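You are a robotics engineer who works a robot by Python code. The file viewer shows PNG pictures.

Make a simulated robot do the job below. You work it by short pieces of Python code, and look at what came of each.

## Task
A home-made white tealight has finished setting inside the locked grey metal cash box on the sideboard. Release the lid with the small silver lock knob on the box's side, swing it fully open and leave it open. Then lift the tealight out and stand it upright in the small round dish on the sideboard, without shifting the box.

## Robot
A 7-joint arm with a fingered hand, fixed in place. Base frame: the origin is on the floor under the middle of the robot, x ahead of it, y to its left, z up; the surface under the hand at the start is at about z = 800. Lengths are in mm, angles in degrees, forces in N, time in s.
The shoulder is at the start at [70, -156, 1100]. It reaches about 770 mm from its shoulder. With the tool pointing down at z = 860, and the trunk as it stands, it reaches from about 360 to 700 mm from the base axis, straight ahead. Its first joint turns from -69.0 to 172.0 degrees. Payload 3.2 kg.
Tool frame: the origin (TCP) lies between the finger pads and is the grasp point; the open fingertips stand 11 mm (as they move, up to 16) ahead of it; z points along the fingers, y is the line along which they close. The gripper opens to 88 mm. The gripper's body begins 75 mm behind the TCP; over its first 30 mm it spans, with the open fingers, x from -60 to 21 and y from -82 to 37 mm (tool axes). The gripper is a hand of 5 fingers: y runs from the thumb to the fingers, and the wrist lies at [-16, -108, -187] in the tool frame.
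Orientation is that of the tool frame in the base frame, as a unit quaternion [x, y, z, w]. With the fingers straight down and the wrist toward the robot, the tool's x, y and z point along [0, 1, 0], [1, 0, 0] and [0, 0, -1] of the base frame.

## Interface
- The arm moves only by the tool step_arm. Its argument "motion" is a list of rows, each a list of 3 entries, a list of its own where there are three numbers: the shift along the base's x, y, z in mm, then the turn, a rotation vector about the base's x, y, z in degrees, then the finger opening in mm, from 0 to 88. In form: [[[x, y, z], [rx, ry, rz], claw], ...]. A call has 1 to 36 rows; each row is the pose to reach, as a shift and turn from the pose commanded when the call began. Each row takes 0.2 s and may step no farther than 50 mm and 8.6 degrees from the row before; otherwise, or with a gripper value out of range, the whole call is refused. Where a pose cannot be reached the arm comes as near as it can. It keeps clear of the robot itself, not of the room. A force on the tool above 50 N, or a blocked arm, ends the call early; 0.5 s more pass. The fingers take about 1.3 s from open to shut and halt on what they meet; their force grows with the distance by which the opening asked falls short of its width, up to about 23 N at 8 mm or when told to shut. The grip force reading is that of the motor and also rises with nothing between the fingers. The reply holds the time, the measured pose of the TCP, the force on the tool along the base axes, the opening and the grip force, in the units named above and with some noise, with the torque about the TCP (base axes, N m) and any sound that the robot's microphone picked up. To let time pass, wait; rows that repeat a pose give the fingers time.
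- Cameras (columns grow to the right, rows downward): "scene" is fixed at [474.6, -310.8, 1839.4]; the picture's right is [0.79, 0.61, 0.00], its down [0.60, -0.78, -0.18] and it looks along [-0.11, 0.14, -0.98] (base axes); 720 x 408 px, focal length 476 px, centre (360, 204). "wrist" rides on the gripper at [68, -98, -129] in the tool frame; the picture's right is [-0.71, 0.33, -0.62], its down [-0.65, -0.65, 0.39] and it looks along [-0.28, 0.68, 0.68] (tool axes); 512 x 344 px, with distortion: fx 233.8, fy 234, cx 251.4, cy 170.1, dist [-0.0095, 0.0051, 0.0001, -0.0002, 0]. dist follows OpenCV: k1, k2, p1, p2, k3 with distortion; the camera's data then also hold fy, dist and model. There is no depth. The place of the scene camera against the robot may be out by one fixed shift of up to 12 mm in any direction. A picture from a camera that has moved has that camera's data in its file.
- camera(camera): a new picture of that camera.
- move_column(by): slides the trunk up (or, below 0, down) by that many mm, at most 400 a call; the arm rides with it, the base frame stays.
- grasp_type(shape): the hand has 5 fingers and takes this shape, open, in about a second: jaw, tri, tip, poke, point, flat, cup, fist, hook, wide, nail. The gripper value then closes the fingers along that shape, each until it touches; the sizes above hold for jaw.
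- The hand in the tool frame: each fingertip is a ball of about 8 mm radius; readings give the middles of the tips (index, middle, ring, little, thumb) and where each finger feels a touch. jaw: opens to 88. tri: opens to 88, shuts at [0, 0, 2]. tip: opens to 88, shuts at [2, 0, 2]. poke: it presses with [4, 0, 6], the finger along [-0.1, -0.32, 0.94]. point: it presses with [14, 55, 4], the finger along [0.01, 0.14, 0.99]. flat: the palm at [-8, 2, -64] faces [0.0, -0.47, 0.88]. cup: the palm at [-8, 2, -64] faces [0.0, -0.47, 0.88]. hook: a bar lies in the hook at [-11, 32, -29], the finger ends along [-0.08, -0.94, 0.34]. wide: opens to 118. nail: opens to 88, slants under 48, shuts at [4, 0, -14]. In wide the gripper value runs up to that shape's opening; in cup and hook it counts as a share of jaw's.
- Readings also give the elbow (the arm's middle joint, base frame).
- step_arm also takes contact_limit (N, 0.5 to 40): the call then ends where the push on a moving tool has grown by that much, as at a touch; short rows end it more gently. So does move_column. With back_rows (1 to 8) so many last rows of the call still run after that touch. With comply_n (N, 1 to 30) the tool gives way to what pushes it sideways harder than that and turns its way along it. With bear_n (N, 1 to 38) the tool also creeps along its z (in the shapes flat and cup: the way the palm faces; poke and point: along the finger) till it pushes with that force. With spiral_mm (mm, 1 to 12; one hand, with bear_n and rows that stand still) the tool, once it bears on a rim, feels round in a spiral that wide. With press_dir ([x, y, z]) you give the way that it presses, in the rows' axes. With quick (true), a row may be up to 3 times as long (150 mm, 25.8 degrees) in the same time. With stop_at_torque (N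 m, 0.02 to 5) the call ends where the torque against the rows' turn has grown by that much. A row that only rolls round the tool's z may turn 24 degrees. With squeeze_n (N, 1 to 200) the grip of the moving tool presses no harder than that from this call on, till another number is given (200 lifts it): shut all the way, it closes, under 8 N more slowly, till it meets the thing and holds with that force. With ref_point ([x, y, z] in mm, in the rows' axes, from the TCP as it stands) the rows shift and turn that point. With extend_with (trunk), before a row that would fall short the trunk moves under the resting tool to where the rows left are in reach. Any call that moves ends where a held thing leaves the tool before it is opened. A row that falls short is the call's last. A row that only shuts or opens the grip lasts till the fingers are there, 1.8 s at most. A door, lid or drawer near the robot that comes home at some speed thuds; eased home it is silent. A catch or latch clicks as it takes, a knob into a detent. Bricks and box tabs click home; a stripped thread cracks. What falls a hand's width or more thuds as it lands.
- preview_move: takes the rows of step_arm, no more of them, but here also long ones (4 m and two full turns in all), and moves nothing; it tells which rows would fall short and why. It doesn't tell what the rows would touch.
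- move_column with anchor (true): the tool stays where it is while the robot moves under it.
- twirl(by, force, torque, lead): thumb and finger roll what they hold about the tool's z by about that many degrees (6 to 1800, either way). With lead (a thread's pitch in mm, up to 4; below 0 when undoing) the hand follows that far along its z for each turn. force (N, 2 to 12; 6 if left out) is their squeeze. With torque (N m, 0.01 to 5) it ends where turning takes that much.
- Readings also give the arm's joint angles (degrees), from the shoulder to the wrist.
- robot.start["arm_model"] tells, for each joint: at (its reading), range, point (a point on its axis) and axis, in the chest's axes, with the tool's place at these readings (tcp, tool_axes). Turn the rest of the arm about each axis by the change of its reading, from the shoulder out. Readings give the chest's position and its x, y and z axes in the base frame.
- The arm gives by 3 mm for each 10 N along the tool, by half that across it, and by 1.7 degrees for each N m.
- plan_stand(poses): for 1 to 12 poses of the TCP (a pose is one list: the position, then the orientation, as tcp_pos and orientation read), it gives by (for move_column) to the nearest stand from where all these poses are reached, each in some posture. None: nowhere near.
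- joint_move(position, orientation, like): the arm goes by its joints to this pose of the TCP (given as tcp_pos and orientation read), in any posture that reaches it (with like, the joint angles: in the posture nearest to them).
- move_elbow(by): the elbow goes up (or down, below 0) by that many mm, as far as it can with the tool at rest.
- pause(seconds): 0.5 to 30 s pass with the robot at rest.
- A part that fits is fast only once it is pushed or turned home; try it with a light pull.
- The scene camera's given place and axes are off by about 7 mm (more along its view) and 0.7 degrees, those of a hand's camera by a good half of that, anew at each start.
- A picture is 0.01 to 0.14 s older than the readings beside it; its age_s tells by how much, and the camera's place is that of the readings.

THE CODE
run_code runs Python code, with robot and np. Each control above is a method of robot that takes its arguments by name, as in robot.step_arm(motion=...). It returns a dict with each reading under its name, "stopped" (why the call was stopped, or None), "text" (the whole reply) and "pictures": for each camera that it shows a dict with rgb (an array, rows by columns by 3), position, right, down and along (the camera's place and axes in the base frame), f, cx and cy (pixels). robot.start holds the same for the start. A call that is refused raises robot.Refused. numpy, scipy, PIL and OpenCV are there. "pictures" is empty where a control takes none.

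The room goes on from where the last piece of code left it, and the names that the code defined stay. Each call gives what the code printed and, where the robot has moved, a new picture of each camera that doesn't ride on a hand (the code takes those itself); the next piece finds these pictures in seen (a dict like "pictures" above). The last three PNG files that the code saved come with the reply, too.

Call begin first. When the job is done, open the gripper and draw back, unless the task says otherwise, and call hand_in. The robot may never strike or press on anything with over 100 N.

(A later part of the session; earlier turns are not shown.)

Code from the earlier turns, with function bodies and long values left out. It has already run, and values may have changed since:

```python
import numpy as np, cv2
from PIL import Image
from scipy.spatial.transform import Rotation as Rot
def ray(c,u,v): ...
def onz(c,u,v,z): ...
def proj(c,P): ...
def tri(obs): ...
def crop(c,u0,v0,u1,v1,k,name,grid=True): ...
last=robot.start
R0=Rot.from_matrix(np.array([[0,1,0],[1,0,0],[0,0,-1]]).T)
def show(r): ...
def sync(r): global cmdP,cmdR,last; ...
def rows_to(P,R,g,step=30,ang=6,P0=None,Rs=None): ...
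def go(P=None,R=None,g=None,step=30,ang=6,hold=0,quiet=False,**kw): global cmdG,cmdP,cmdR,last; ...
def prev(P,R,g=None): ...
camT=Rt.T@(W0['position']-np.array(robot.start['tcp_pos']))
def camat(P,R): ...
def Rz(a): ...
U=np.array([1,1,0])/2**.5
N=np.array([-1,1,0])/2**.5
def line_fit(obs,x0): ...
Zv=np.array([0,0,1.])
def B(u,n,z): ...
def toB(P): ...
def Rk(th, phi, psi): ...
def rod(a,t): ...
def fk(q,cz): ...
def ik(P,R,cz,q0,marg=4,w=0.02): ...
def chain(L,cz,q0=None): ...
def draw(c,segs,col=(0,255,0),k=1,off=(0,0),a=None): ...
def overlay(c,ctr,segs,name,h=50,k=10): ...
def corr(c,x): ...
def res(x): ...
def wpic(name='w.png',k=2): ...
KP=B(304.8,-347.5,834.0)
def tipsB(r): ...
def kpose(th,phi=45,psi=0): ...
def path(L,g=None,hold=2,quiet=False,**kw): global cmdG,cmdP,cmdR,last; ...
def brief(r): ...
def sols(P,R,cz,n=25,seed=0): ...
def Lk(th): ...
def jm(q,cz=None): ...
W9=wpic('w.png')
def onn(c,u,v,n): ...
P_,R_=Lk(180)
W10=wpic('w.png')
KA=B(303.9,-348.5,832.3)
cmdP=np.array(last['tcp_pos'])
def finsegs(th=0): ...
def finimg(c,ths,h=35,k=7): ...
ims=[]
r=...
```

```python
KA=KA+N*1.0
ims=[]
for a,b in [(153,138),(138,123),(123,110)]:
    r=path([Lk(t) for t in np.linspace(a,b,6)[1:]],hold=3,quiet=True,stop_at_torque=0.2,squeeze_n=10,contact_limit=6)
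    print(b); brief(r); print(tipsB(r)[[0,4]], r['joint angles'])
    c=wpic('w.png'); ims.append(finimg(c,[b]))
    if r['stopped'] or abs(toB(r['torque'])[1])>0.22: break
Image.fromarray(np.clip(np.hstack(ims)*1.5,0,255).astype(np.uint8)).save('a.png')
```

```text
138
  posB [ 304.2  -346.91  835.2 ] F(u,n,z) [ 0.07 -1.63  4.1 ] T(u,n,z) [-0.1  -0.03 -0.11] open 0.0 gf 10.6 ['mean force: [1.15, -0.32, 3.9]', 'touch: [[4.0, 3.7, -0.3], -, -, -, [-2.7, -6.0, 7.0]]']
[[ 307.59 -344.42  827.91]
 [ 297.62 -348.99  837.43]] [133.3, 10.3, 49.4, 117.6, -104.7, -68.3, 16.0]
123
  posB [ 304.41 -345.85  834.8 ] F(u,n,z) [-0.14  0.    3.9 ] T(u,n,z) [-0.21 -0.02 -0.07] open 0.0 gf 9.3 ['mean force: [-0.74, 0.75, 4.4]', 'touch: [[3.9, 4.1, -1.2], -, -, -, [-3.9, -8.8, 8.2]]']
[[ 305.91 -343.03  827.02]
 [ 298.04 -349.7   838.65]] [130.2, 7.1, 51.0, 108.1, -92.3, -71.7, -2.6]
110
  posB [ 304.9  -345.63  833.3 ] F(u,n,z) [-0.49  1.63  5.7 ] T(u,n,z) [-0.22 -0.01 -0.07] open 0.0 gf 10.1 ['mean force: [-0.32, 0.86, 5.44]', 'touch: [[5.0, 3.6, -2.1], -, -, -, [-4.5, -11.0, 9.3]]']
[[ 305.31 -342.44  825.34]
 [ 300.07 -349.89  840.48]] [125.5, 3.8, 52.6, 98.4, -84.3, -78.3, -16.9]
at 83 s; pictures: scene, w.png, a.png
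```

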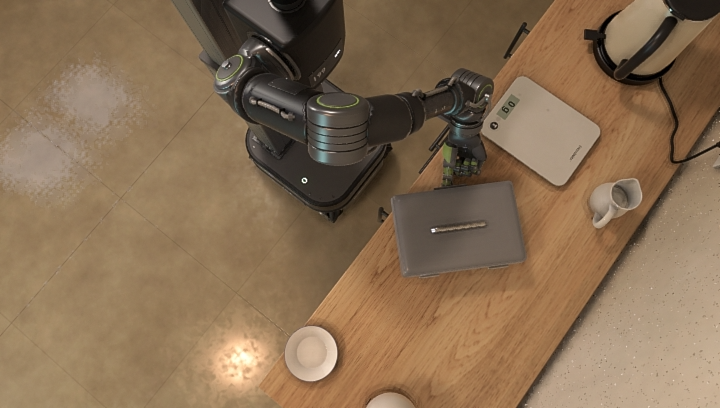

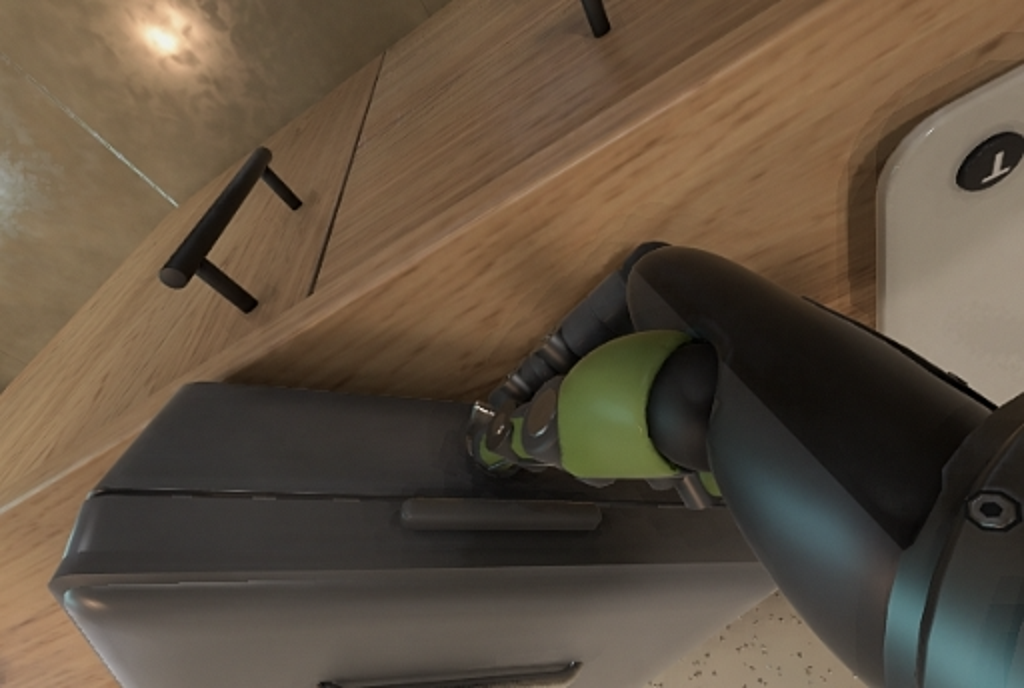

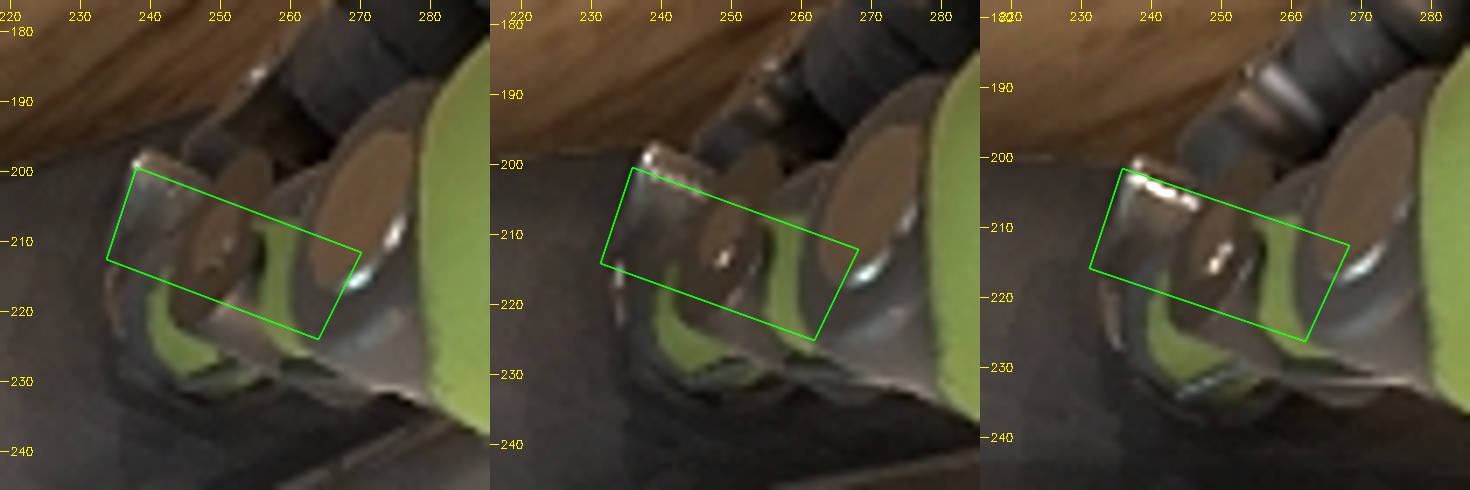

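```python
KA=KA+Zv*1.0-N*0.5
def Lk(th): return kpose(th,-28,min(14,max(0,170-th)*0.2))
ims=[]
for a,b in [(110,100),(100,92),(92,84)]:
    r=path([Lk(t) for t in np.linspace(a,b,5)[1:]],hold=3,quiet=True,stop_at_torque=0.12,contact_limit=5)
    print(b); brief(r); print(tipsB(r)[[0,4]], r['joint angles'])
    c=wpic('w.png'); ims.append(finimg(c,[max(b,90)]))
    if r['stopped'] or abs(toB(r['torque'])[1])>0.12: break
print(r['text'])
Image.fromarray(np.clip(np.hstack(ims)*1.5,0,255).astype(np.uint8)).save('a.png')
```

```text
100
  posB [ 304.9  -345.21  834.4 ] F(u,n,z) [0.35 4.45 0.5 ] T(u,n,z) [-0.26 -0.01 -0.04] open 0.0 gf 9.9 ['mean force: [-2.81, 2.74, 1.51]', 'touch: [[3.3, 3.5, -0.5], -, -, -, [-5.3, -11.0, 9.2]]']
[[ 303.36 -342.47  824.4 ]
 [ 301.98 -349.1   840.88]] [122.4, 0.4, 52.7, 90.5, -79.0, -83.7, -26.9]
92
  posB [ 305.33 -345.21  834.  ] F(u,n,z) [-0.35  2.33  3.8 ] T(u,n,z) [-0.18 -0.01  0.01] open 0.0 gf 9.8 ['mean force: [-2.02, 1.29, 3.49]', 'touch: [[4.0, 3.5, -1.7], -, -, -, [-5.2, -11.2, 8.9]]']
[[ 302.4  -342.48  824.32]
 [ 302.7  -349.16  842.16]] [119.1, -4.2, 51.7, 82.8, -75.9, -89.4, -33.8]
84
  posB [ 306.25 -345.7   834.6 ] F(u,n,z) [2.12 3.96 1.7 ] T(u,n,z) [-0.23 -0.04  0.07] open 0.0 gf 10.2 ['mean force: [-1.35, 2.91, 1.32]', 'touch: [[4.3, 4.4, -1.1], -, -, -, [-3.5, -11.5, 9.2]]', 'heard: click']
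[[ 302.02 -342.96  825.41]
 [ 303.75 -349.28  842.18]] [115.6, -8.6, 50.3, 75.0, -73.6, -95.0, -40.8]
time_s: 87.5
tcp_pos: [461.0, -27.9, 834.6]
orientation: [-0.143, 0.759, -0.633, 0.062]
force: [-1.3, 4.3, 1.7]
mean force: [-1.35, 2.91, 1.32]
torque: [-0.14, -0.19, 0.07]
opening: 0.0
grasp_force: 10.2
shape: tip
fingertips: [[4.2, 9.5, 1.4], [-10.9, -1.0, -49.0], [-29.3, -3.4, -56.1], [-42.5, -5.4, -60.7], [1.2, -8.2, 2.8]]
touch: [[4.3, 4.4, -1.1], -, -, -, [-3.5, -11.5, 9.2]]
joint angles: [115.6, -8.6, 50.3, 75.0, -73.6, -95.0, -40.8]
elbow: [297.4, -98.3, 1106.8]
joints allow a turn about the tool's z of: [80.0, -30.0]
trunk travel left (down, up): [-645.0, 195.0]
chest position: [-0.6, 0.9, 1019.4]
chest axes: [[1.0, 0.0, -0.0002], [0.0, 1.0, -0.0006], [0.0002, 0.0006, 1.0]]
heard: click
at 88 s; pictures: scene, w.png, a.png
```

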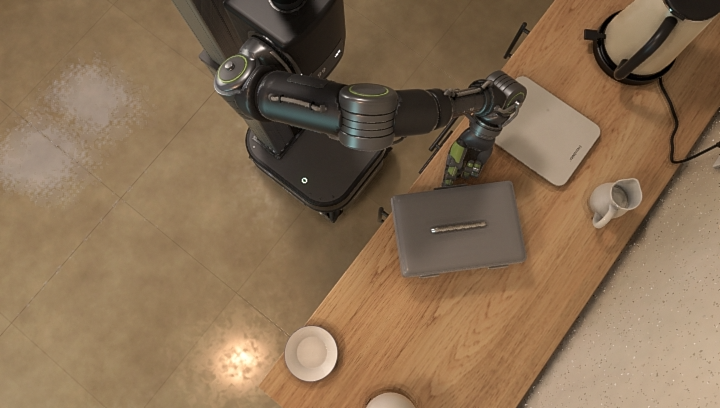

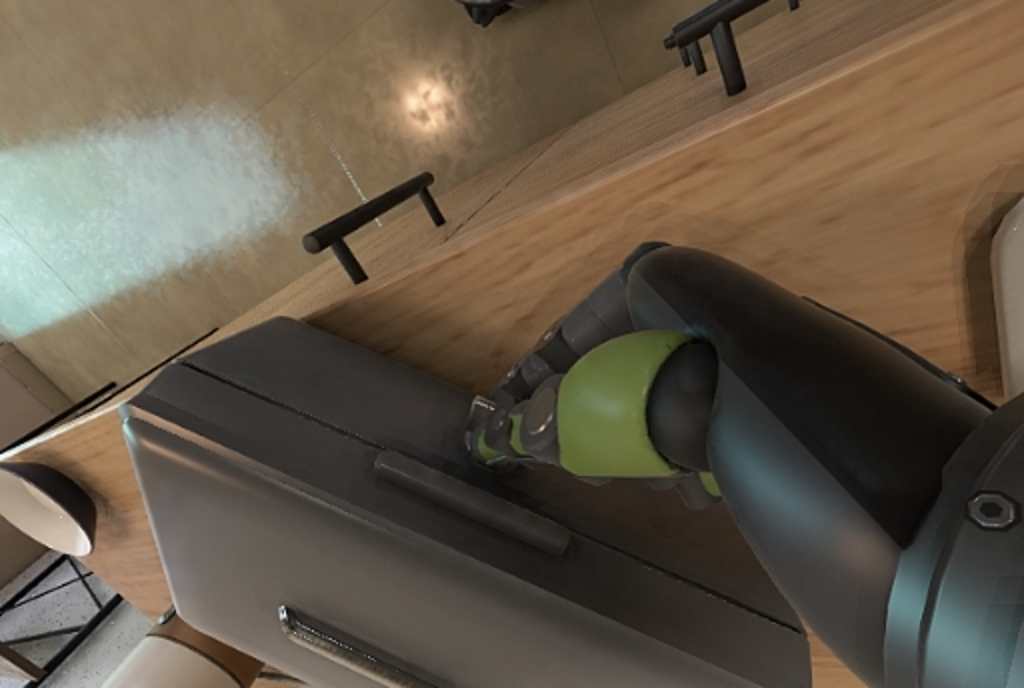

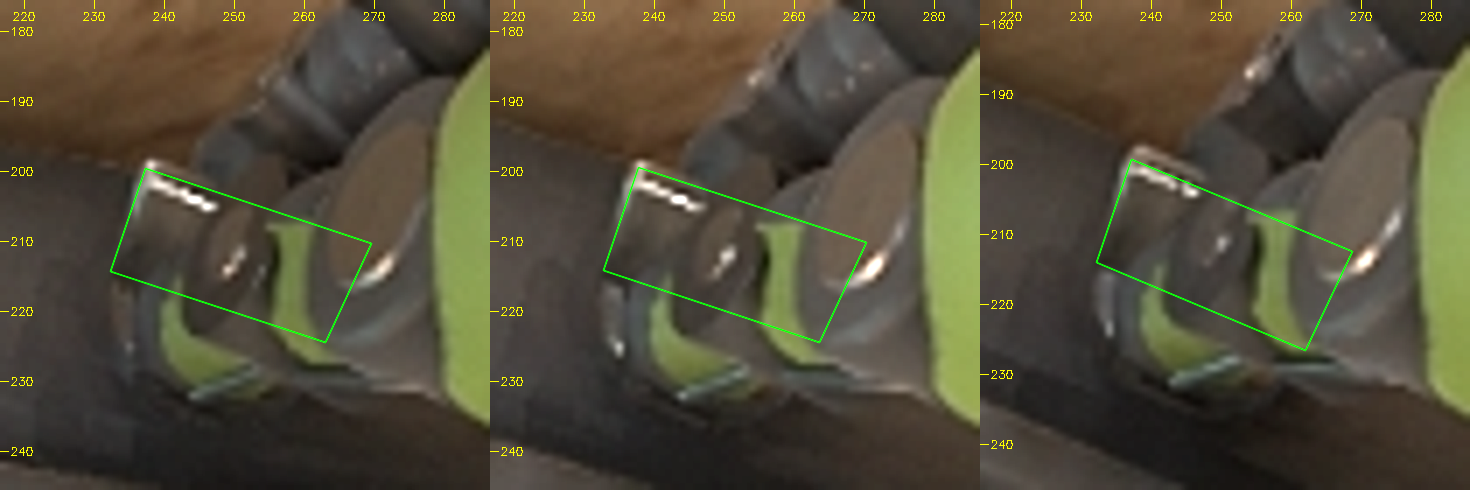

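```python
r=go(g=14,hold=3,quiet=True); brief(r); print(tipsB(r)[[0,4]])
r=go(cmdP+N*25+Zv*2,step=5,hold=1,contact_limit=4,quiet=True); brief(r)
r=go(cmdP+N*25+Zv*30-U*20,Rk(95,-20,14),step=10,hold=2); brief(r)
W11=wpic('w.png'); overlay(W11,KP,finsegs(90),'a.png',h=50,k=10)
```

```text
posB [ 306.11 -345.42  834.6 ] F(u,n,z) [-1.7  2.4 -0.8] T(u,n,z) [ 0.03 -0.01 -0.02] open 13.9 gf 0.2 ['mean force: [-1.53, 0.89, -0.44]', 'touch: [-, -, -, -, [-7.1, -16.6, 10.5]]']
[[ 303.19 -343.32  819.36]
 [ 304.69 -351.49  850.15]]
  posB [ 304.69 -322.51  834.6 ] F(u,n,z) [-0.57 -0.14  0.7 ] T(u,n,z) [ 0.01 -0.01  0.03] open 15.1 gf 0.1 []
t 93.2 pos [411.8, -9.1, 865.5] q [-0.149, 0.783, -0.581, 0.164] F [1.0, 0.3, -0.2] T [0.0, 0.01, 0.02] open 15.1 gf 0.1 stop None
  J [129.5, -1.4, 57.8, 100.1, -74.5, -87.4, -28.2] elbow [270.7, -126.5, 1166.7] chest [0.9, -0.6, 1019.2]
   mean force: [-0.08, -0.16, 0.05] | joints allow a turn about the tool's z of: [70.0, -60.0]
  err 1.5 0.3
  posB [ 284.75 -297.62  865.5 ] F(u,n,z) [ 0.92 -0.49 -0.2 ] T(u,n,z) [0.01 0.01 0.02] open 15.1 gf 0.1 ['mean force: [-0.08, -0.16, 0.05]']
at 93 s; pictures: scene, w.png, a.png
```

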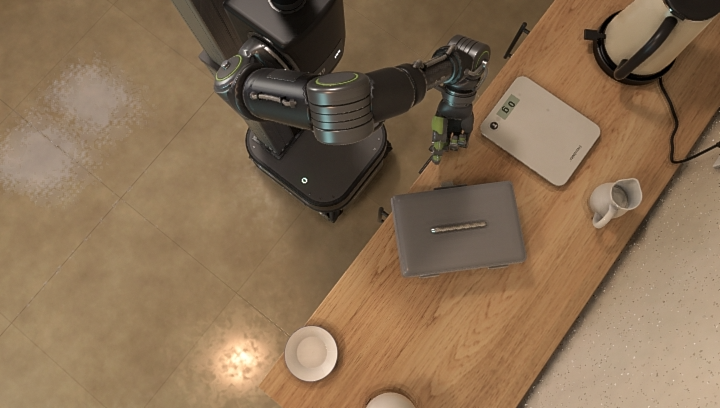

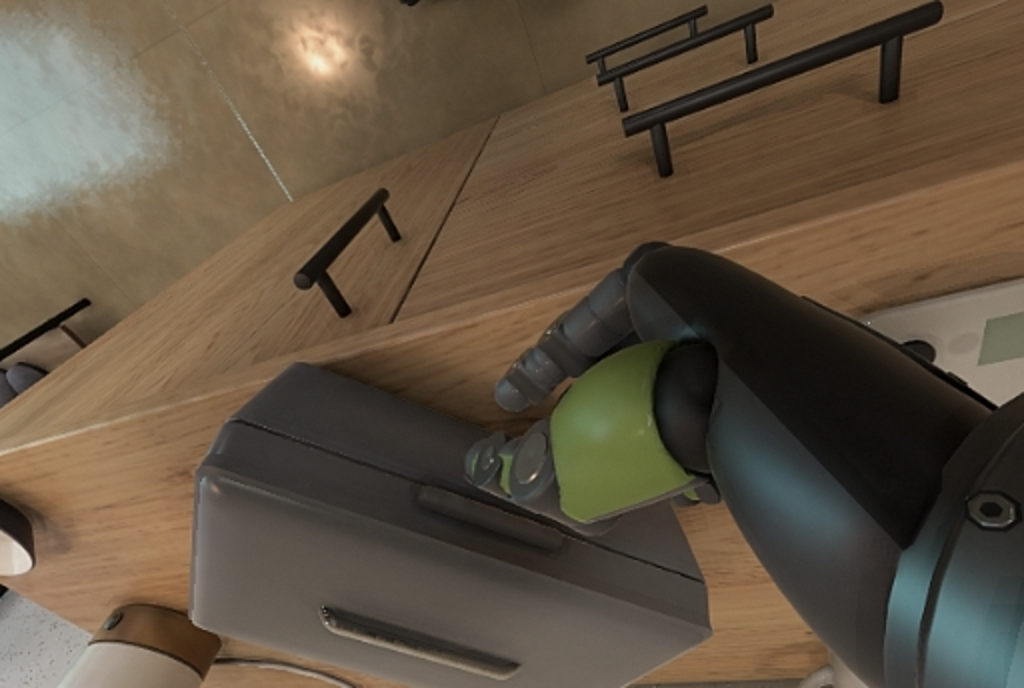

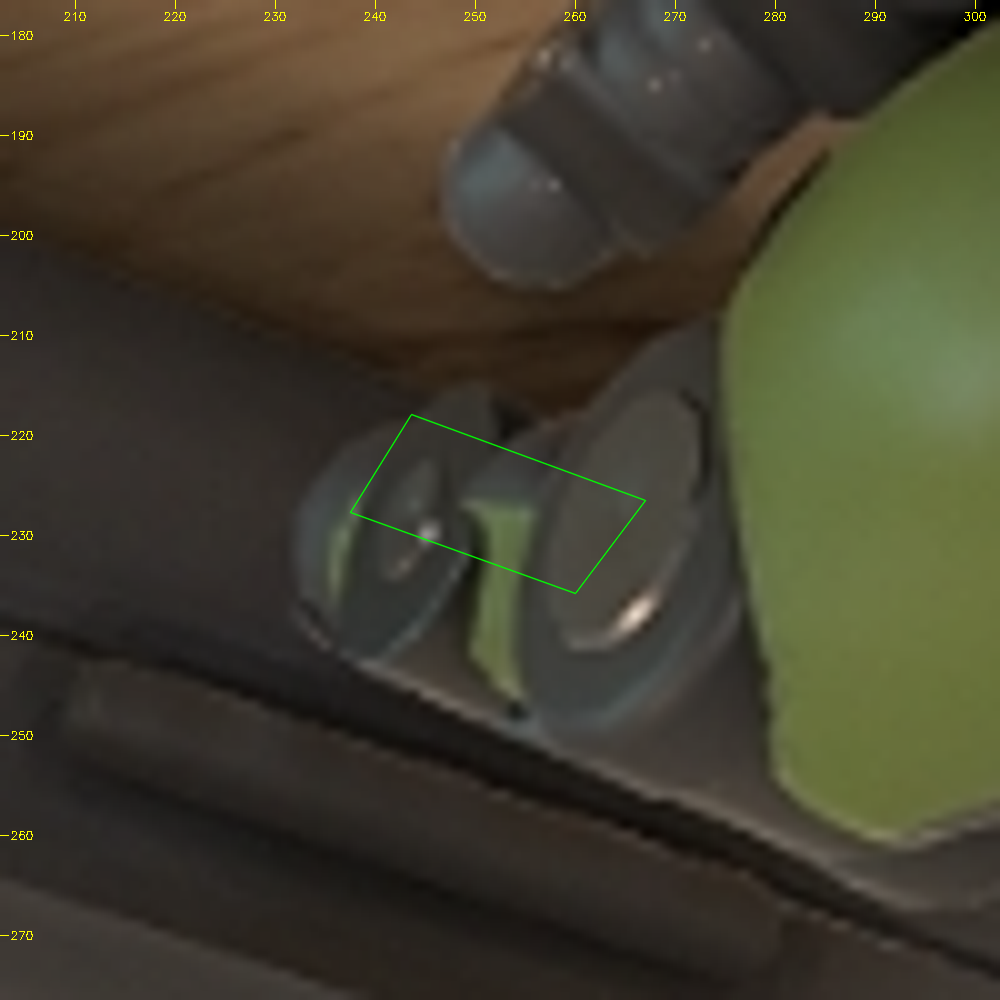

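```python
HN,HZ=-533.,855.
def Rlid(gam,yaw=0):
    # hand pitched down by gam from level, x along U
    g=np.radians(gam); z=-N*np.cos(g)-Zv*np.sin(g); y=Zv*np.cos(g)-N*np.sin(g)
    return Rz(yaw)*Rot.from_matrix(np.array([np.cross(y,z),y,z]).T)
def lidpt(al,a,b,u):
    t=np.radians(al); return B(u,HN+a*np.cos(t)-b*np.sin(t),HZ+a*np.sin(t)+b*np.cos(t))
for cz in [1020,1120]:
  for q0 in [[130,10,50,120,-100,-80,30],[141,20,60,125,100,86,-45]]:
    print(cz,q0); chain([(lidpt(al,164,15,280),Rlid(g)) for al,g in [(0,45),(20,55),(50,70),(80,90),(110,105)]],cz,q0)
```

```text
1020 [130, 10, 50, 120, -100, -80, 30]
   [ 126.   -1.   47.  117. -112. -111.  152.] 0.0 elbow [ 282. -131. 1150.]
   [ 136.   13.   53.  121. -109. -104.  138.] 0.0 elbow [ 253. -190. 1186.]
   [ 142.   30.   56.  111. -103.  -95.  112.] 0.0 elbow [ 221. -259. 1189.]
   [135.  35.  60.  83. -92. -90.  83.] 0.0 elbow [ 232. -278. 1165.]
   [119.  23.  66.  36. -83. -91.  53.] 0.0 elbow [ 284. -228. 1126.]
1020 [141, 20, 60, 125, 100, 86, -45]
   [135. -10.  42. 117.  78. 100. -25.] 0.0 elbow [ 254.  -92. 1177.]
   [146.   5.  46. 121.  80.  94. -40.] 0.0 elbow [ 226. -156. 1216.]
   [151.  23.  46. 111.  85.  86. -67.] 0.0 elbow [ 199. -234. 1219.]
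   [143.  31.  49.  83.  97.  84. -97.] 0.0 elbow [ 220. -264. 1187.]
   [ 122.   22.   55.   36.  107.   89. -128.] 0.0 elbow [ 281. -224. 1134.]
1120 [130, 10, 50, 120, -100, -80, 30]
   [ 107.   -8.   39.  106. -119. -111.  160.] 0.0 elbow [ 309. -104. 1172.]
   [ 121.    6.   46.  116. -116. -104.  150.] 0.0 elbow [ 294. -160. 1231.]
   [ 132.   27.   49.  116. -111.  -91.  126.] 0.0 elbow [ 252. -247. 1263.]
   [130.  38.  54.  94. -98. -81.  94.] 0.0 elbow [ 241. -291. 1241.]
   [115.  32.  61.  55. -84. -80.  64.] 0.0 elbow [ 277. -267. 1201.]
1120 [141, 20, 60, 125, 100, 86, -45]
   [115. -18.  33. 106.  73. 101. -15.] 0.0 elbow [ 290.  -64. 1197.]
   [129.  -4.  40. 116.  74.  94. -26.] 0.0 elbow [ 274. -121. 1261.]
   [142.  18.  40. 116.  77.  81. -51.] 0.0 elbow [ 235. -214. 1297.]
   [137.  33.  43.  94.  90.  74. -86.] 0.0 elbow [ 233. -273. 1268.]
   [ 119.   30.   51.   55.  104.   76. -116.] 0.0 elbow [ 276. -259. 1215.]
at 93 s; pictures: none, as the robot has not moved
```

```python
r=go(np.array([430,-10,960]),Rk(110,-25,14),30,step=20,hold=1,quiet=True)
W12=wpic('w.png'); overlay(W12,KP,finsegs(90),'a.png',h=50,k=10)
r=go(np.array([470,-20,1090]),Lk(150)[1],step=25,hold=1)
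r=robot.move_column(by=80); show(r); sync(r)
qa=np.array(r['joint angles']); cz=r['chest position'][2]
qb,e=ik(np.array([490,-40,1160.]),Rlid(80),cz,np.array([150,20,60,90,110,90,-70.])); print(qb,e)
for t in np.linspace(0,1,9):
    p,M,pp=fk(qa+(qb-qa)*t,cz); print(p.round(),pp[5].round(),(p+M@camT).round())
```

```text
t 96.5 pos [467.3, -19.4, 1090.8] q [0.181, 0.829, -0.367, 0.38] F [0.3, -0.1, 0.0] T [-0.01, 0.01, -0.01] open 25.0 gf 0.1 stop None
  J [153.5, 21.5, 67.0, 102.4, -83.2, -81.2, -11.5] elbow [187.0, -223.2, 1229.3] chest [0.6, -0.6, 1019.3]
   joints allow a turn about the tool's z of: [120.0, -80.0]
  err 2.9 0.2
t 98.0 pos [468.9, -19.6, 1170.5] q [0.183, 0.829, -0.365, 0.382] F [0.7, -0.5, 0.3] T [0.03, 0.02, -0.01] open 25.0 gf 0.1 stop None
  J [152.7, 22.0, 67.7, 102.6, -84.2, -81.6, -11.2] elbow [191.7, -226.3, 1307.9] chest [0.8, -0.8, 1098.8]
[153.24  14.29  57.7   89.   103.73  95.45 -81.75] 0.0025532649942127585
[ 468.  -18. 1172.] [ 322.   50. 1316.] [ 302.   16. 1221.]
[ 439.   80. 1133.] [ 330.   50. 1317.] [ 293.   40. 1221.]
[ 410.  174. 1157.] [ 338.   50. 1318.] [ 287.   73. 1231.]
[ 414.  233. 1227.] [ 345.   50. 1319.] [ 291.  110. 1255.]
[ 461.  236. 1301.] [ 353.   49. 1320.] [ 314.  140. 1289.]
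[ 529.  183. 1334.] [ 360.   49. 1321.] [ 357.  152. 1321.]
[ 577.   98. 1305.] [ 367.   48. 1322.] [ 409.  142. 1331.]
[ 566.   14. 1231.] [ 374.   47. 1324.] [ 449.  117. 1311.]
[ 490.  -40. 1160.] [ 380.   46. 1325.] [ 455.   92. 1270.]
at 98 s; pictures: scene, w.png, a.png
```

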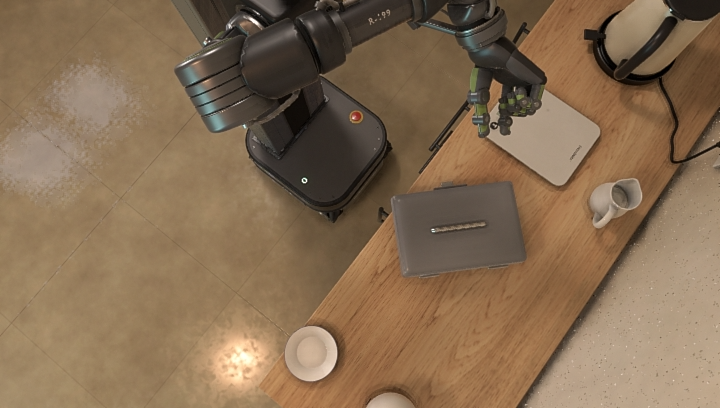

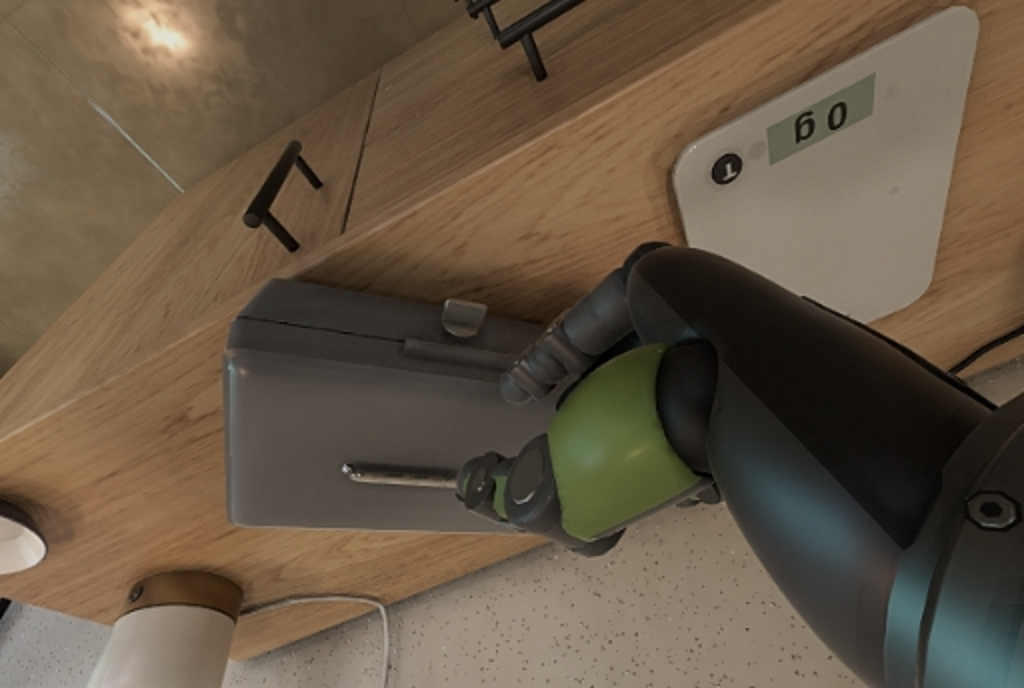

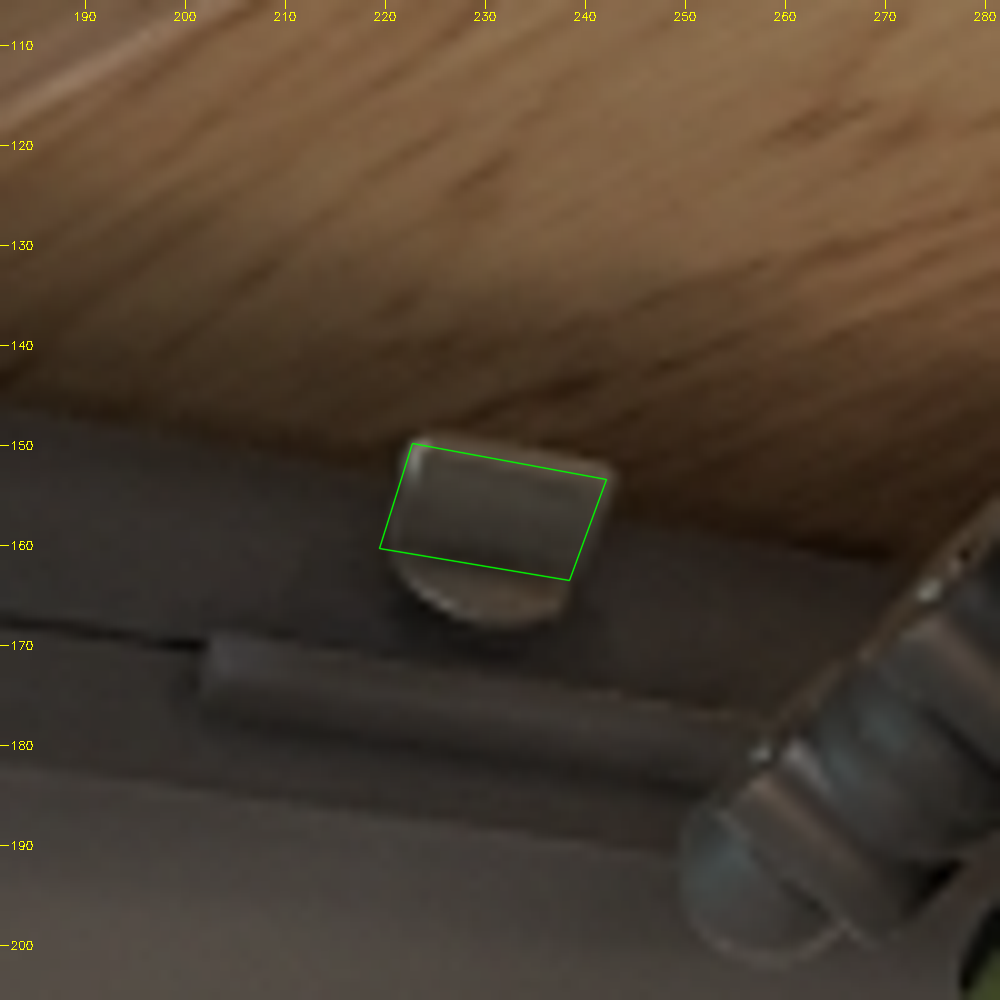

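```python
r=jm(qb)
r=robot.grasp_type(shape='tri'); cmdG=88
Rv=Rz(30)*R0
for P in [(640,-290,1030),(600,-260,1030)]:
    c=camat(P,Rv); print(c['position'],toB(c['position']),proj(c,B(240,-533,855)),proj(c,B(370,-533,855)))
prev((640,-290,1030),Rv)
```

```text
t 102.6 pos [490.7, -40.9, 1160.6] q [0.92, 0.382, 0.035, 0.08] F [0.2, 0.2, -0.3] T [0.01, -0.04, -0.01] open 25.1 gf 0.1 stop None
  J [152.5, 14.8, 59.1, 89.3, 102.6, 96.4, -81.2] elbow [197.0, -194.6, 1313.6] chest [2.0, -0.8, 1098.7]
[ 521.56 -278.86 1159.11] [ 171.62 -565.98 1159.11] [ 43.71 218.06] [108.35 127.12]
[ 481.56 -248.86 1159.11] [ 164.55 -516.49 1159.11] [100.05 228.59] [146.79 142.37]
would fall short: row 8, 9, 10 (row 8: joint 7 at its end (1 is at the shoulder); short by 7.0 mm and 2.0 degrees; another posture of the arm reaches the last pose; with extend_with the robot looks for a place from which the rows are in reach)
fingertips at the last pose, as now bent (base frame): [[677.0, -257.0, 1030.0], [685.0, -274.0, 1025.0], [650.0, -316.0, 1077.0], [654.0, -329.0, 1083.0], [595.0, -316.0, 1026.0]]
at 103 s; pictures: scene
```

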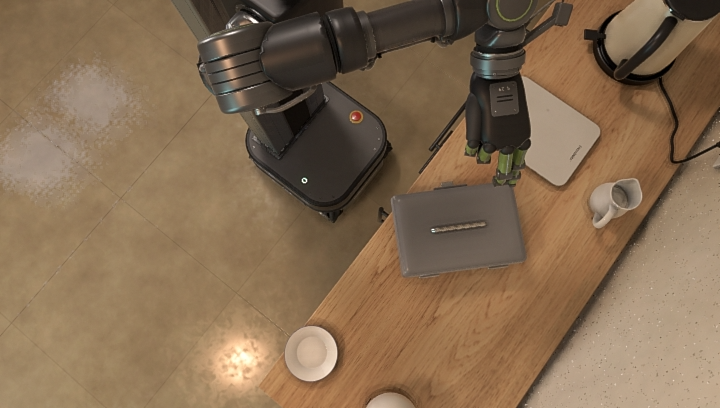

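```python
Rv=Rz(5)*R0
for P in [(620,-330,1020),(590,-360,1020)]:
    c=camat(P,Rv); print(c['position'],toB(c['position']),proj(c,B(240,-533,855)),proj(c,B(370,-533,855)))
    prev(P,Rv)
```

```text
[ 517.37 -269.85 1149.11] [ 175.02 -556.65 1149.11] [  8.4  229.02] [ 27.06 107.22]
would fall short: row 8 (row 8: joint 7 at its end (1 is at the shoulder); short by 17.0 mm and 3.0 degrees; another posture of the arm reaches the last pose; with extend_with the robot looks for a place from which the rows are in reach)
fingertips at the last pose, as now bent (base frame): [[667.0, -316.0, 1020.0], [667.0, -335.0, 1015.0], [618.0, -358.0, 1067.0], [616.0, -371.0, 1073.0], [568.0, -335.0, 1016.0]]
[ 487.37 -299.85 1149.11] [ 132.59 -556.65 1149.11] [ 15.34 183.9 ] [31.77 76.27]
would fall short: row 9 (row 9: joint 7 at its end (1 is at the shoulder); short by 23.0 mm and 3.0 degrees; another posture of the arm reaches the last pose; with extend_with the robot looks for a place from which the rows are in reach)
fingertips at the last pose, as now bent (base frame): [[637.0, -346.0, 1020.0], [637.0, -365.0, 1015.0], [588.0, -388.0, 1067.0], [586.0, -401.0, 1073.0], [538.0, -365.0, 1016.0]]
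at 103 s; pictures: scene
```

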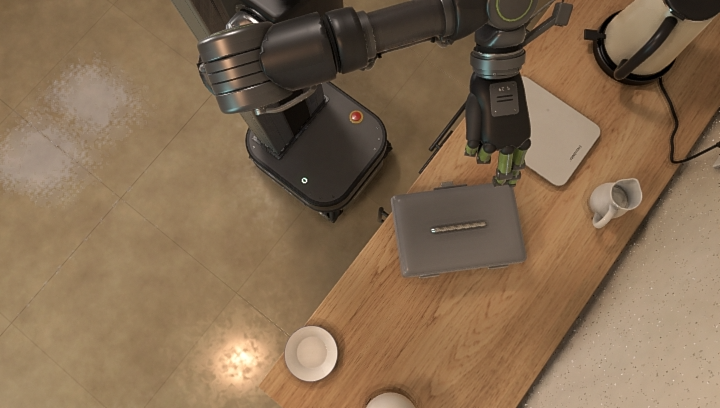

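```python
best=[]
for yaw in [-20,-10,0]:
  for tilt in [0,15,25]:
    for P in [(560,-340,1000),(520,-350,1000),(500,-330,1000)]:
        R=Rz(yaw)*Rot.from_euler('y',tilt,degrees=True)*R0
        c=camat(P,R); q,e=ik(np.array(P,float),R,1100,np.array(last['joint angles']))
        a,b=proj(c,B(240,-533,855)),proj(c,B(370,-533,855))
        if e<0.5 and min(a[0],b[0])>15 and q[6]>-160: print(yaw,tilt,P,toB(c['position']).round(),a.round(),b.round(),q.round())
```

```text
-20 15 (500, -330, 1000) [ 157. -503. 1150.] [100. 146.] [43. 37.] [ 145.   70.   42.   92.   94.   77. -143.]
-20 25 (520, -350, 1000) [ 169. -556. 1158.] [ 90. 140.] [29. 23.] [ 131.   58.   49.   69.  106.   83. -156.]
-20 25 (500, -330, 1000) [ 169. -528. 1158.] [117. 131.] [61. 19.] [ 137.   62.   47.   79.  104.   83. -150.]
-10 0 (520, -350, 1000) [ 121. -496. 1129.] [ 57. 162.] [26. 53.] [ 146.   82.   45.   99.   82.   66. -153.]
-10 0 (500, -330, 1000) [ 121. -468. 1129.] [ 90. 158.] [59. 58.] [ 145.   87.   48.  107.   78.   70. -149.]
-10 15 (500, -330, 1000) [ 142. -498. 1150.] [117. 134.] [87. 30.] [ 143.   71.   45.   91.   96.   76. -155.]
at 103 s; pictures: none, as the robot has not moved
```

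```python
Rv=Rz(-20)*Rot.from_euler('y',25,degrees=True)*R0
r=go((510,-345,1000),Rv,step=25,hold=2)
W13=wpic('w.png'); crop(W13,0,0,180,200,5,'a.png')
```

```text
t 107.7 pos [509.7, -343.1, 1001.0] q [0.801, 0.558, -0.125, -0.178] F [-0.2, 0.0, -0.5] T [0.02, 0.01, 0.01] open 87.8 gf 0.2 stop None
  J [136.7, 59.3, 44.8, 74.6, 106.1, 82.6, -152.9] elbow [182.1, -357.8, 1190.4] chest [1.0, -2.5, 1099.1]
   mean force: [0.07, 0.04, -0.29] | joints allow a turn about the tool's z of: [80.0, -10.0]
  err 2.2 0.3
at 108 s; pictures: scene, w.png, a.png
```

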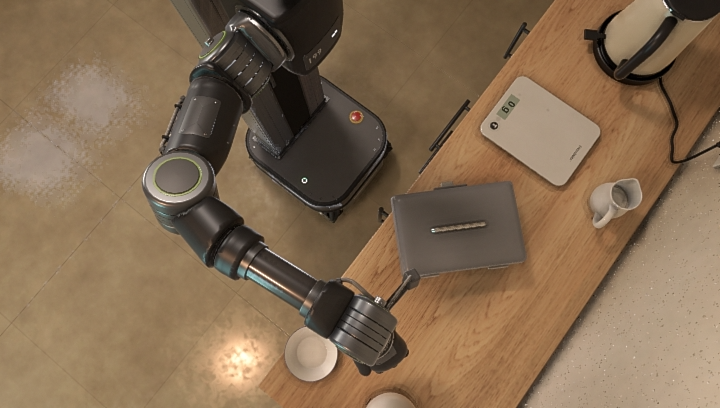

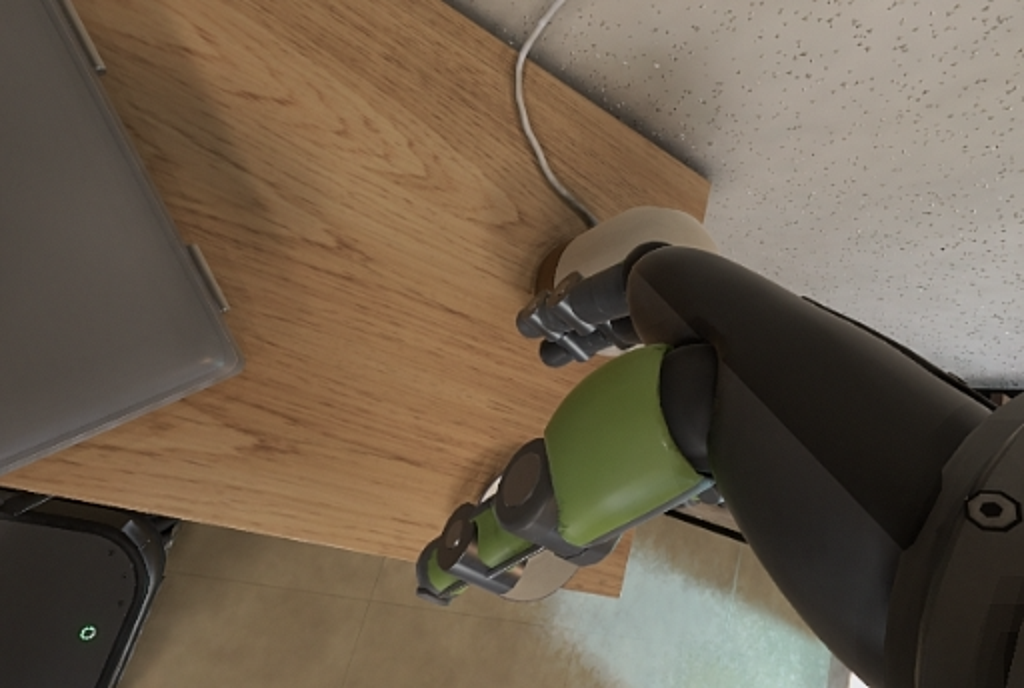

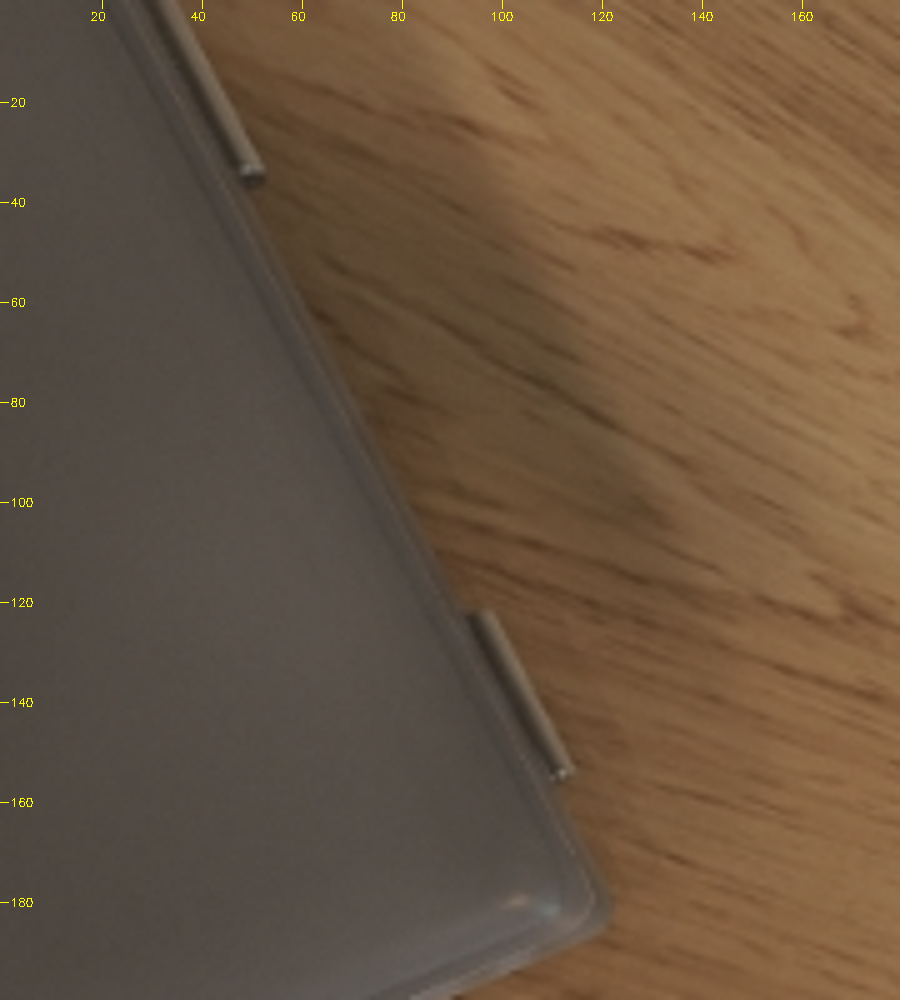

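```python
for uv in [(50,34.5),(96,122),(112,154.5),(85,106),(122,180),(90,198)]: print(uv,toB(onz(W13,*uv,854.5)))
r=go((470,-400,1000),Rz(-50)*Rot.from_euler('y',20,degrees=True)*R0,step=25,hold=2)
W14=wpic('w.png')
```

```text
(50, 34.5) [ 353.11 -533.53  854.5 ]
(96, 122) [ 253.05 -533.66  854.5 ]
(112, 154.5) [ 213.82 -532.79  854.5 ]
(85, 106) [ 272.81 -531.35  854.5 ]
(122, 180) [ 183.29 -529.75  854.5 ]
(90, 198) [ 178.91 -494.29  854.5 ]
t 109.6 pos [470.1, -399.4, 999.9] q [0.925, 0.336, -0.061, -0.165] F [0.8, -0.8, -0.3] T [0.0, -0.01, 0.02] open 87.8 gf 0.0 stop None
  J [150.0, 73.2, 38.3, 86.6, 89.9, 88.6, -123.7] elbow [132.8, -390.8, 1163.4] chest [0.8, -2.5, 1099.1]
   mean force: [-0.18, -0.01, 0.0] | joints allow a turn about the tool's z of: [80.0, -40.0]
  err 0.6 0.3
at 110 s; pictures: scene, w.png
```

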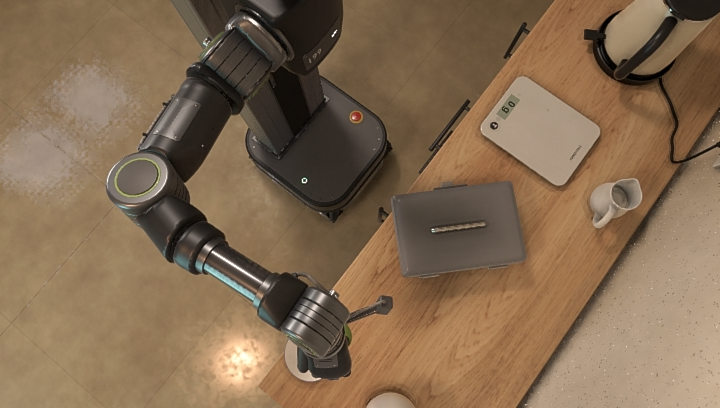

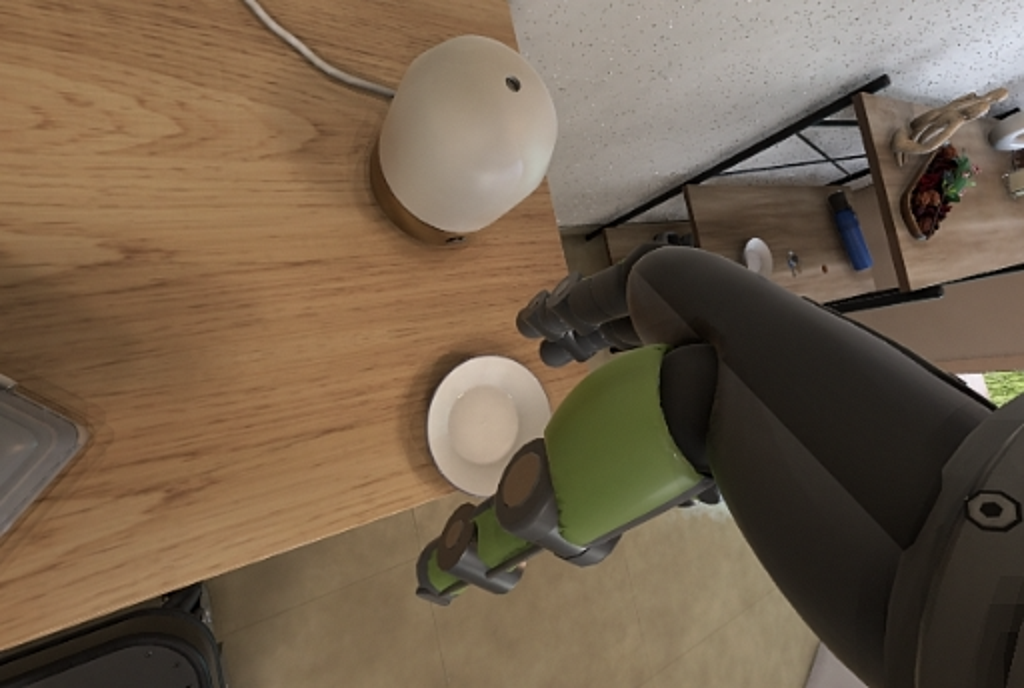

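```python
HN,HZ=-533.3,854.5
r=go((480,-60,1040),Rlid(80),50,step=30,hold=0,quiet=True)
r=robot.move_column(by=-50,anchor=True); show(r); sync(r)
R1=Rlid(42)
r=go(B(279,-335,930),R1,50,step=20,ang=5,hold=2); print(r['fingertips']); print(tipsB(r))
```

```text
t 114.1 pos [478.3, -57.6, 1041.6] q [0.921, 0.38, 0.03, 0.08] F [0.1, 0.1, -0.5] T [0.05, 0.01, -0.01] open 52.1 gf 0.0 stop None
  J [146.8, 22.2, 59.9, 103.8, 95.7, 95.1, -70.8] elbow [214.6, -226.0, 1244.5] chest [-0.6, -0.9, 1049.5]
t 117.3 pos [433.5, -39.9, 927.7] q [0.843, 0.352, 0.159, 0.375] F [-0.3, 0.0, -0.1] T [-0.02, 0.0, 0.01] open 52.1 gf 0.1 stop None
  J [140.6, -14.0, 48.1, 118.8, 84.3, 104.4, -24.7] elbow [234.0, -73.1, 1220.0] chest [-0.7, -0.4, 1049.6]
   mean force: [0.2, -0.05, 0.07] | joints allow a turn about the tool's z of: [0.0, -110.0]
  err 2.4 0.5
[[9.2, 32.2, 2.0], [-9.7, 32.5, 2.8], [-28.1, -3.5, -46.9], [-41.8, -6.7, -52.1], [-0.7, -32.7, 2.1]]
[[ 287.6  -357.68  950.35]
 [ 268.71 -358.62  949.96]
 [ 249.82 -297.73  956.33]
 [ 236.07 -291.83  957.37]
 [ 277.57 -314.46  901.97]]
at 117 s; pictures: scene
```

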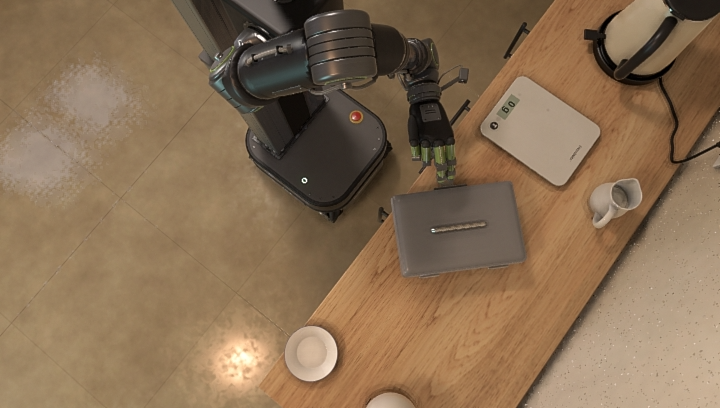

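```python
TH=np.array([-0.7,-32.7,2.1])
def thumb_at(Pt,R): return Pt-R.apply(TH)
Pp=thumb_at(B(279,-332,846),R1); prev(Pp,R1)
cmdP=np.array(last['tcp_pos'])
r=go(Pp,R1,step=10,hold=2,contact_limit=3); print(tipsB(r))
W15=wpic('w.png')
segs=[(B(270,-357,857),B(338,-357,857)),(B(270,-357,864),B(338,-357,864)),(B(185,-364,854.2),B(420,-364,854.2))]+finsegs(90)
overlay(W15,B(290,-357,857),segs,'a.png',h=60,k=8)
```

```text
every row is in reach
fingertips at the last pose, as now bent (base frame): [[470.0, -62.0, 892.0], [457.0, -76.0, 891.0], [401.0, -45.0, 898.0], [386.0, -51.0, 900.0], [433.0, -38.0, 844.0]]
t 120.2 pos [449.2, -51.6, 872.4] q [0.843, 0.352, 0.159, 0.375] F [0.2, -0.3, 0.6] T [0.01, -0.02, 0.04] open 52.1 gf 0.1 stop None
  J [129.5, -17.1, 40.5, 114.1, 78.9, 103.4, -19.1] elbow [262.7, -64.9, 1177.8] chest [-0.7, -0.4, 1049.7]
   mean force: [0.1, 0.3, 0.14] | joints allow a turn about the tool's z of: [220.0, -120.0]
  err 2.4 0.5
[[ 290.43 -377.06  895.05]
 [ 271.53 -378.    894.66]
 [ 252.65 -317.11  901.03]
 [ 238.9  -311.2   902.07]
 [ 280.4  -333.83  846.67]]
at 120 s; pictures: scene, w.png, a.png
```

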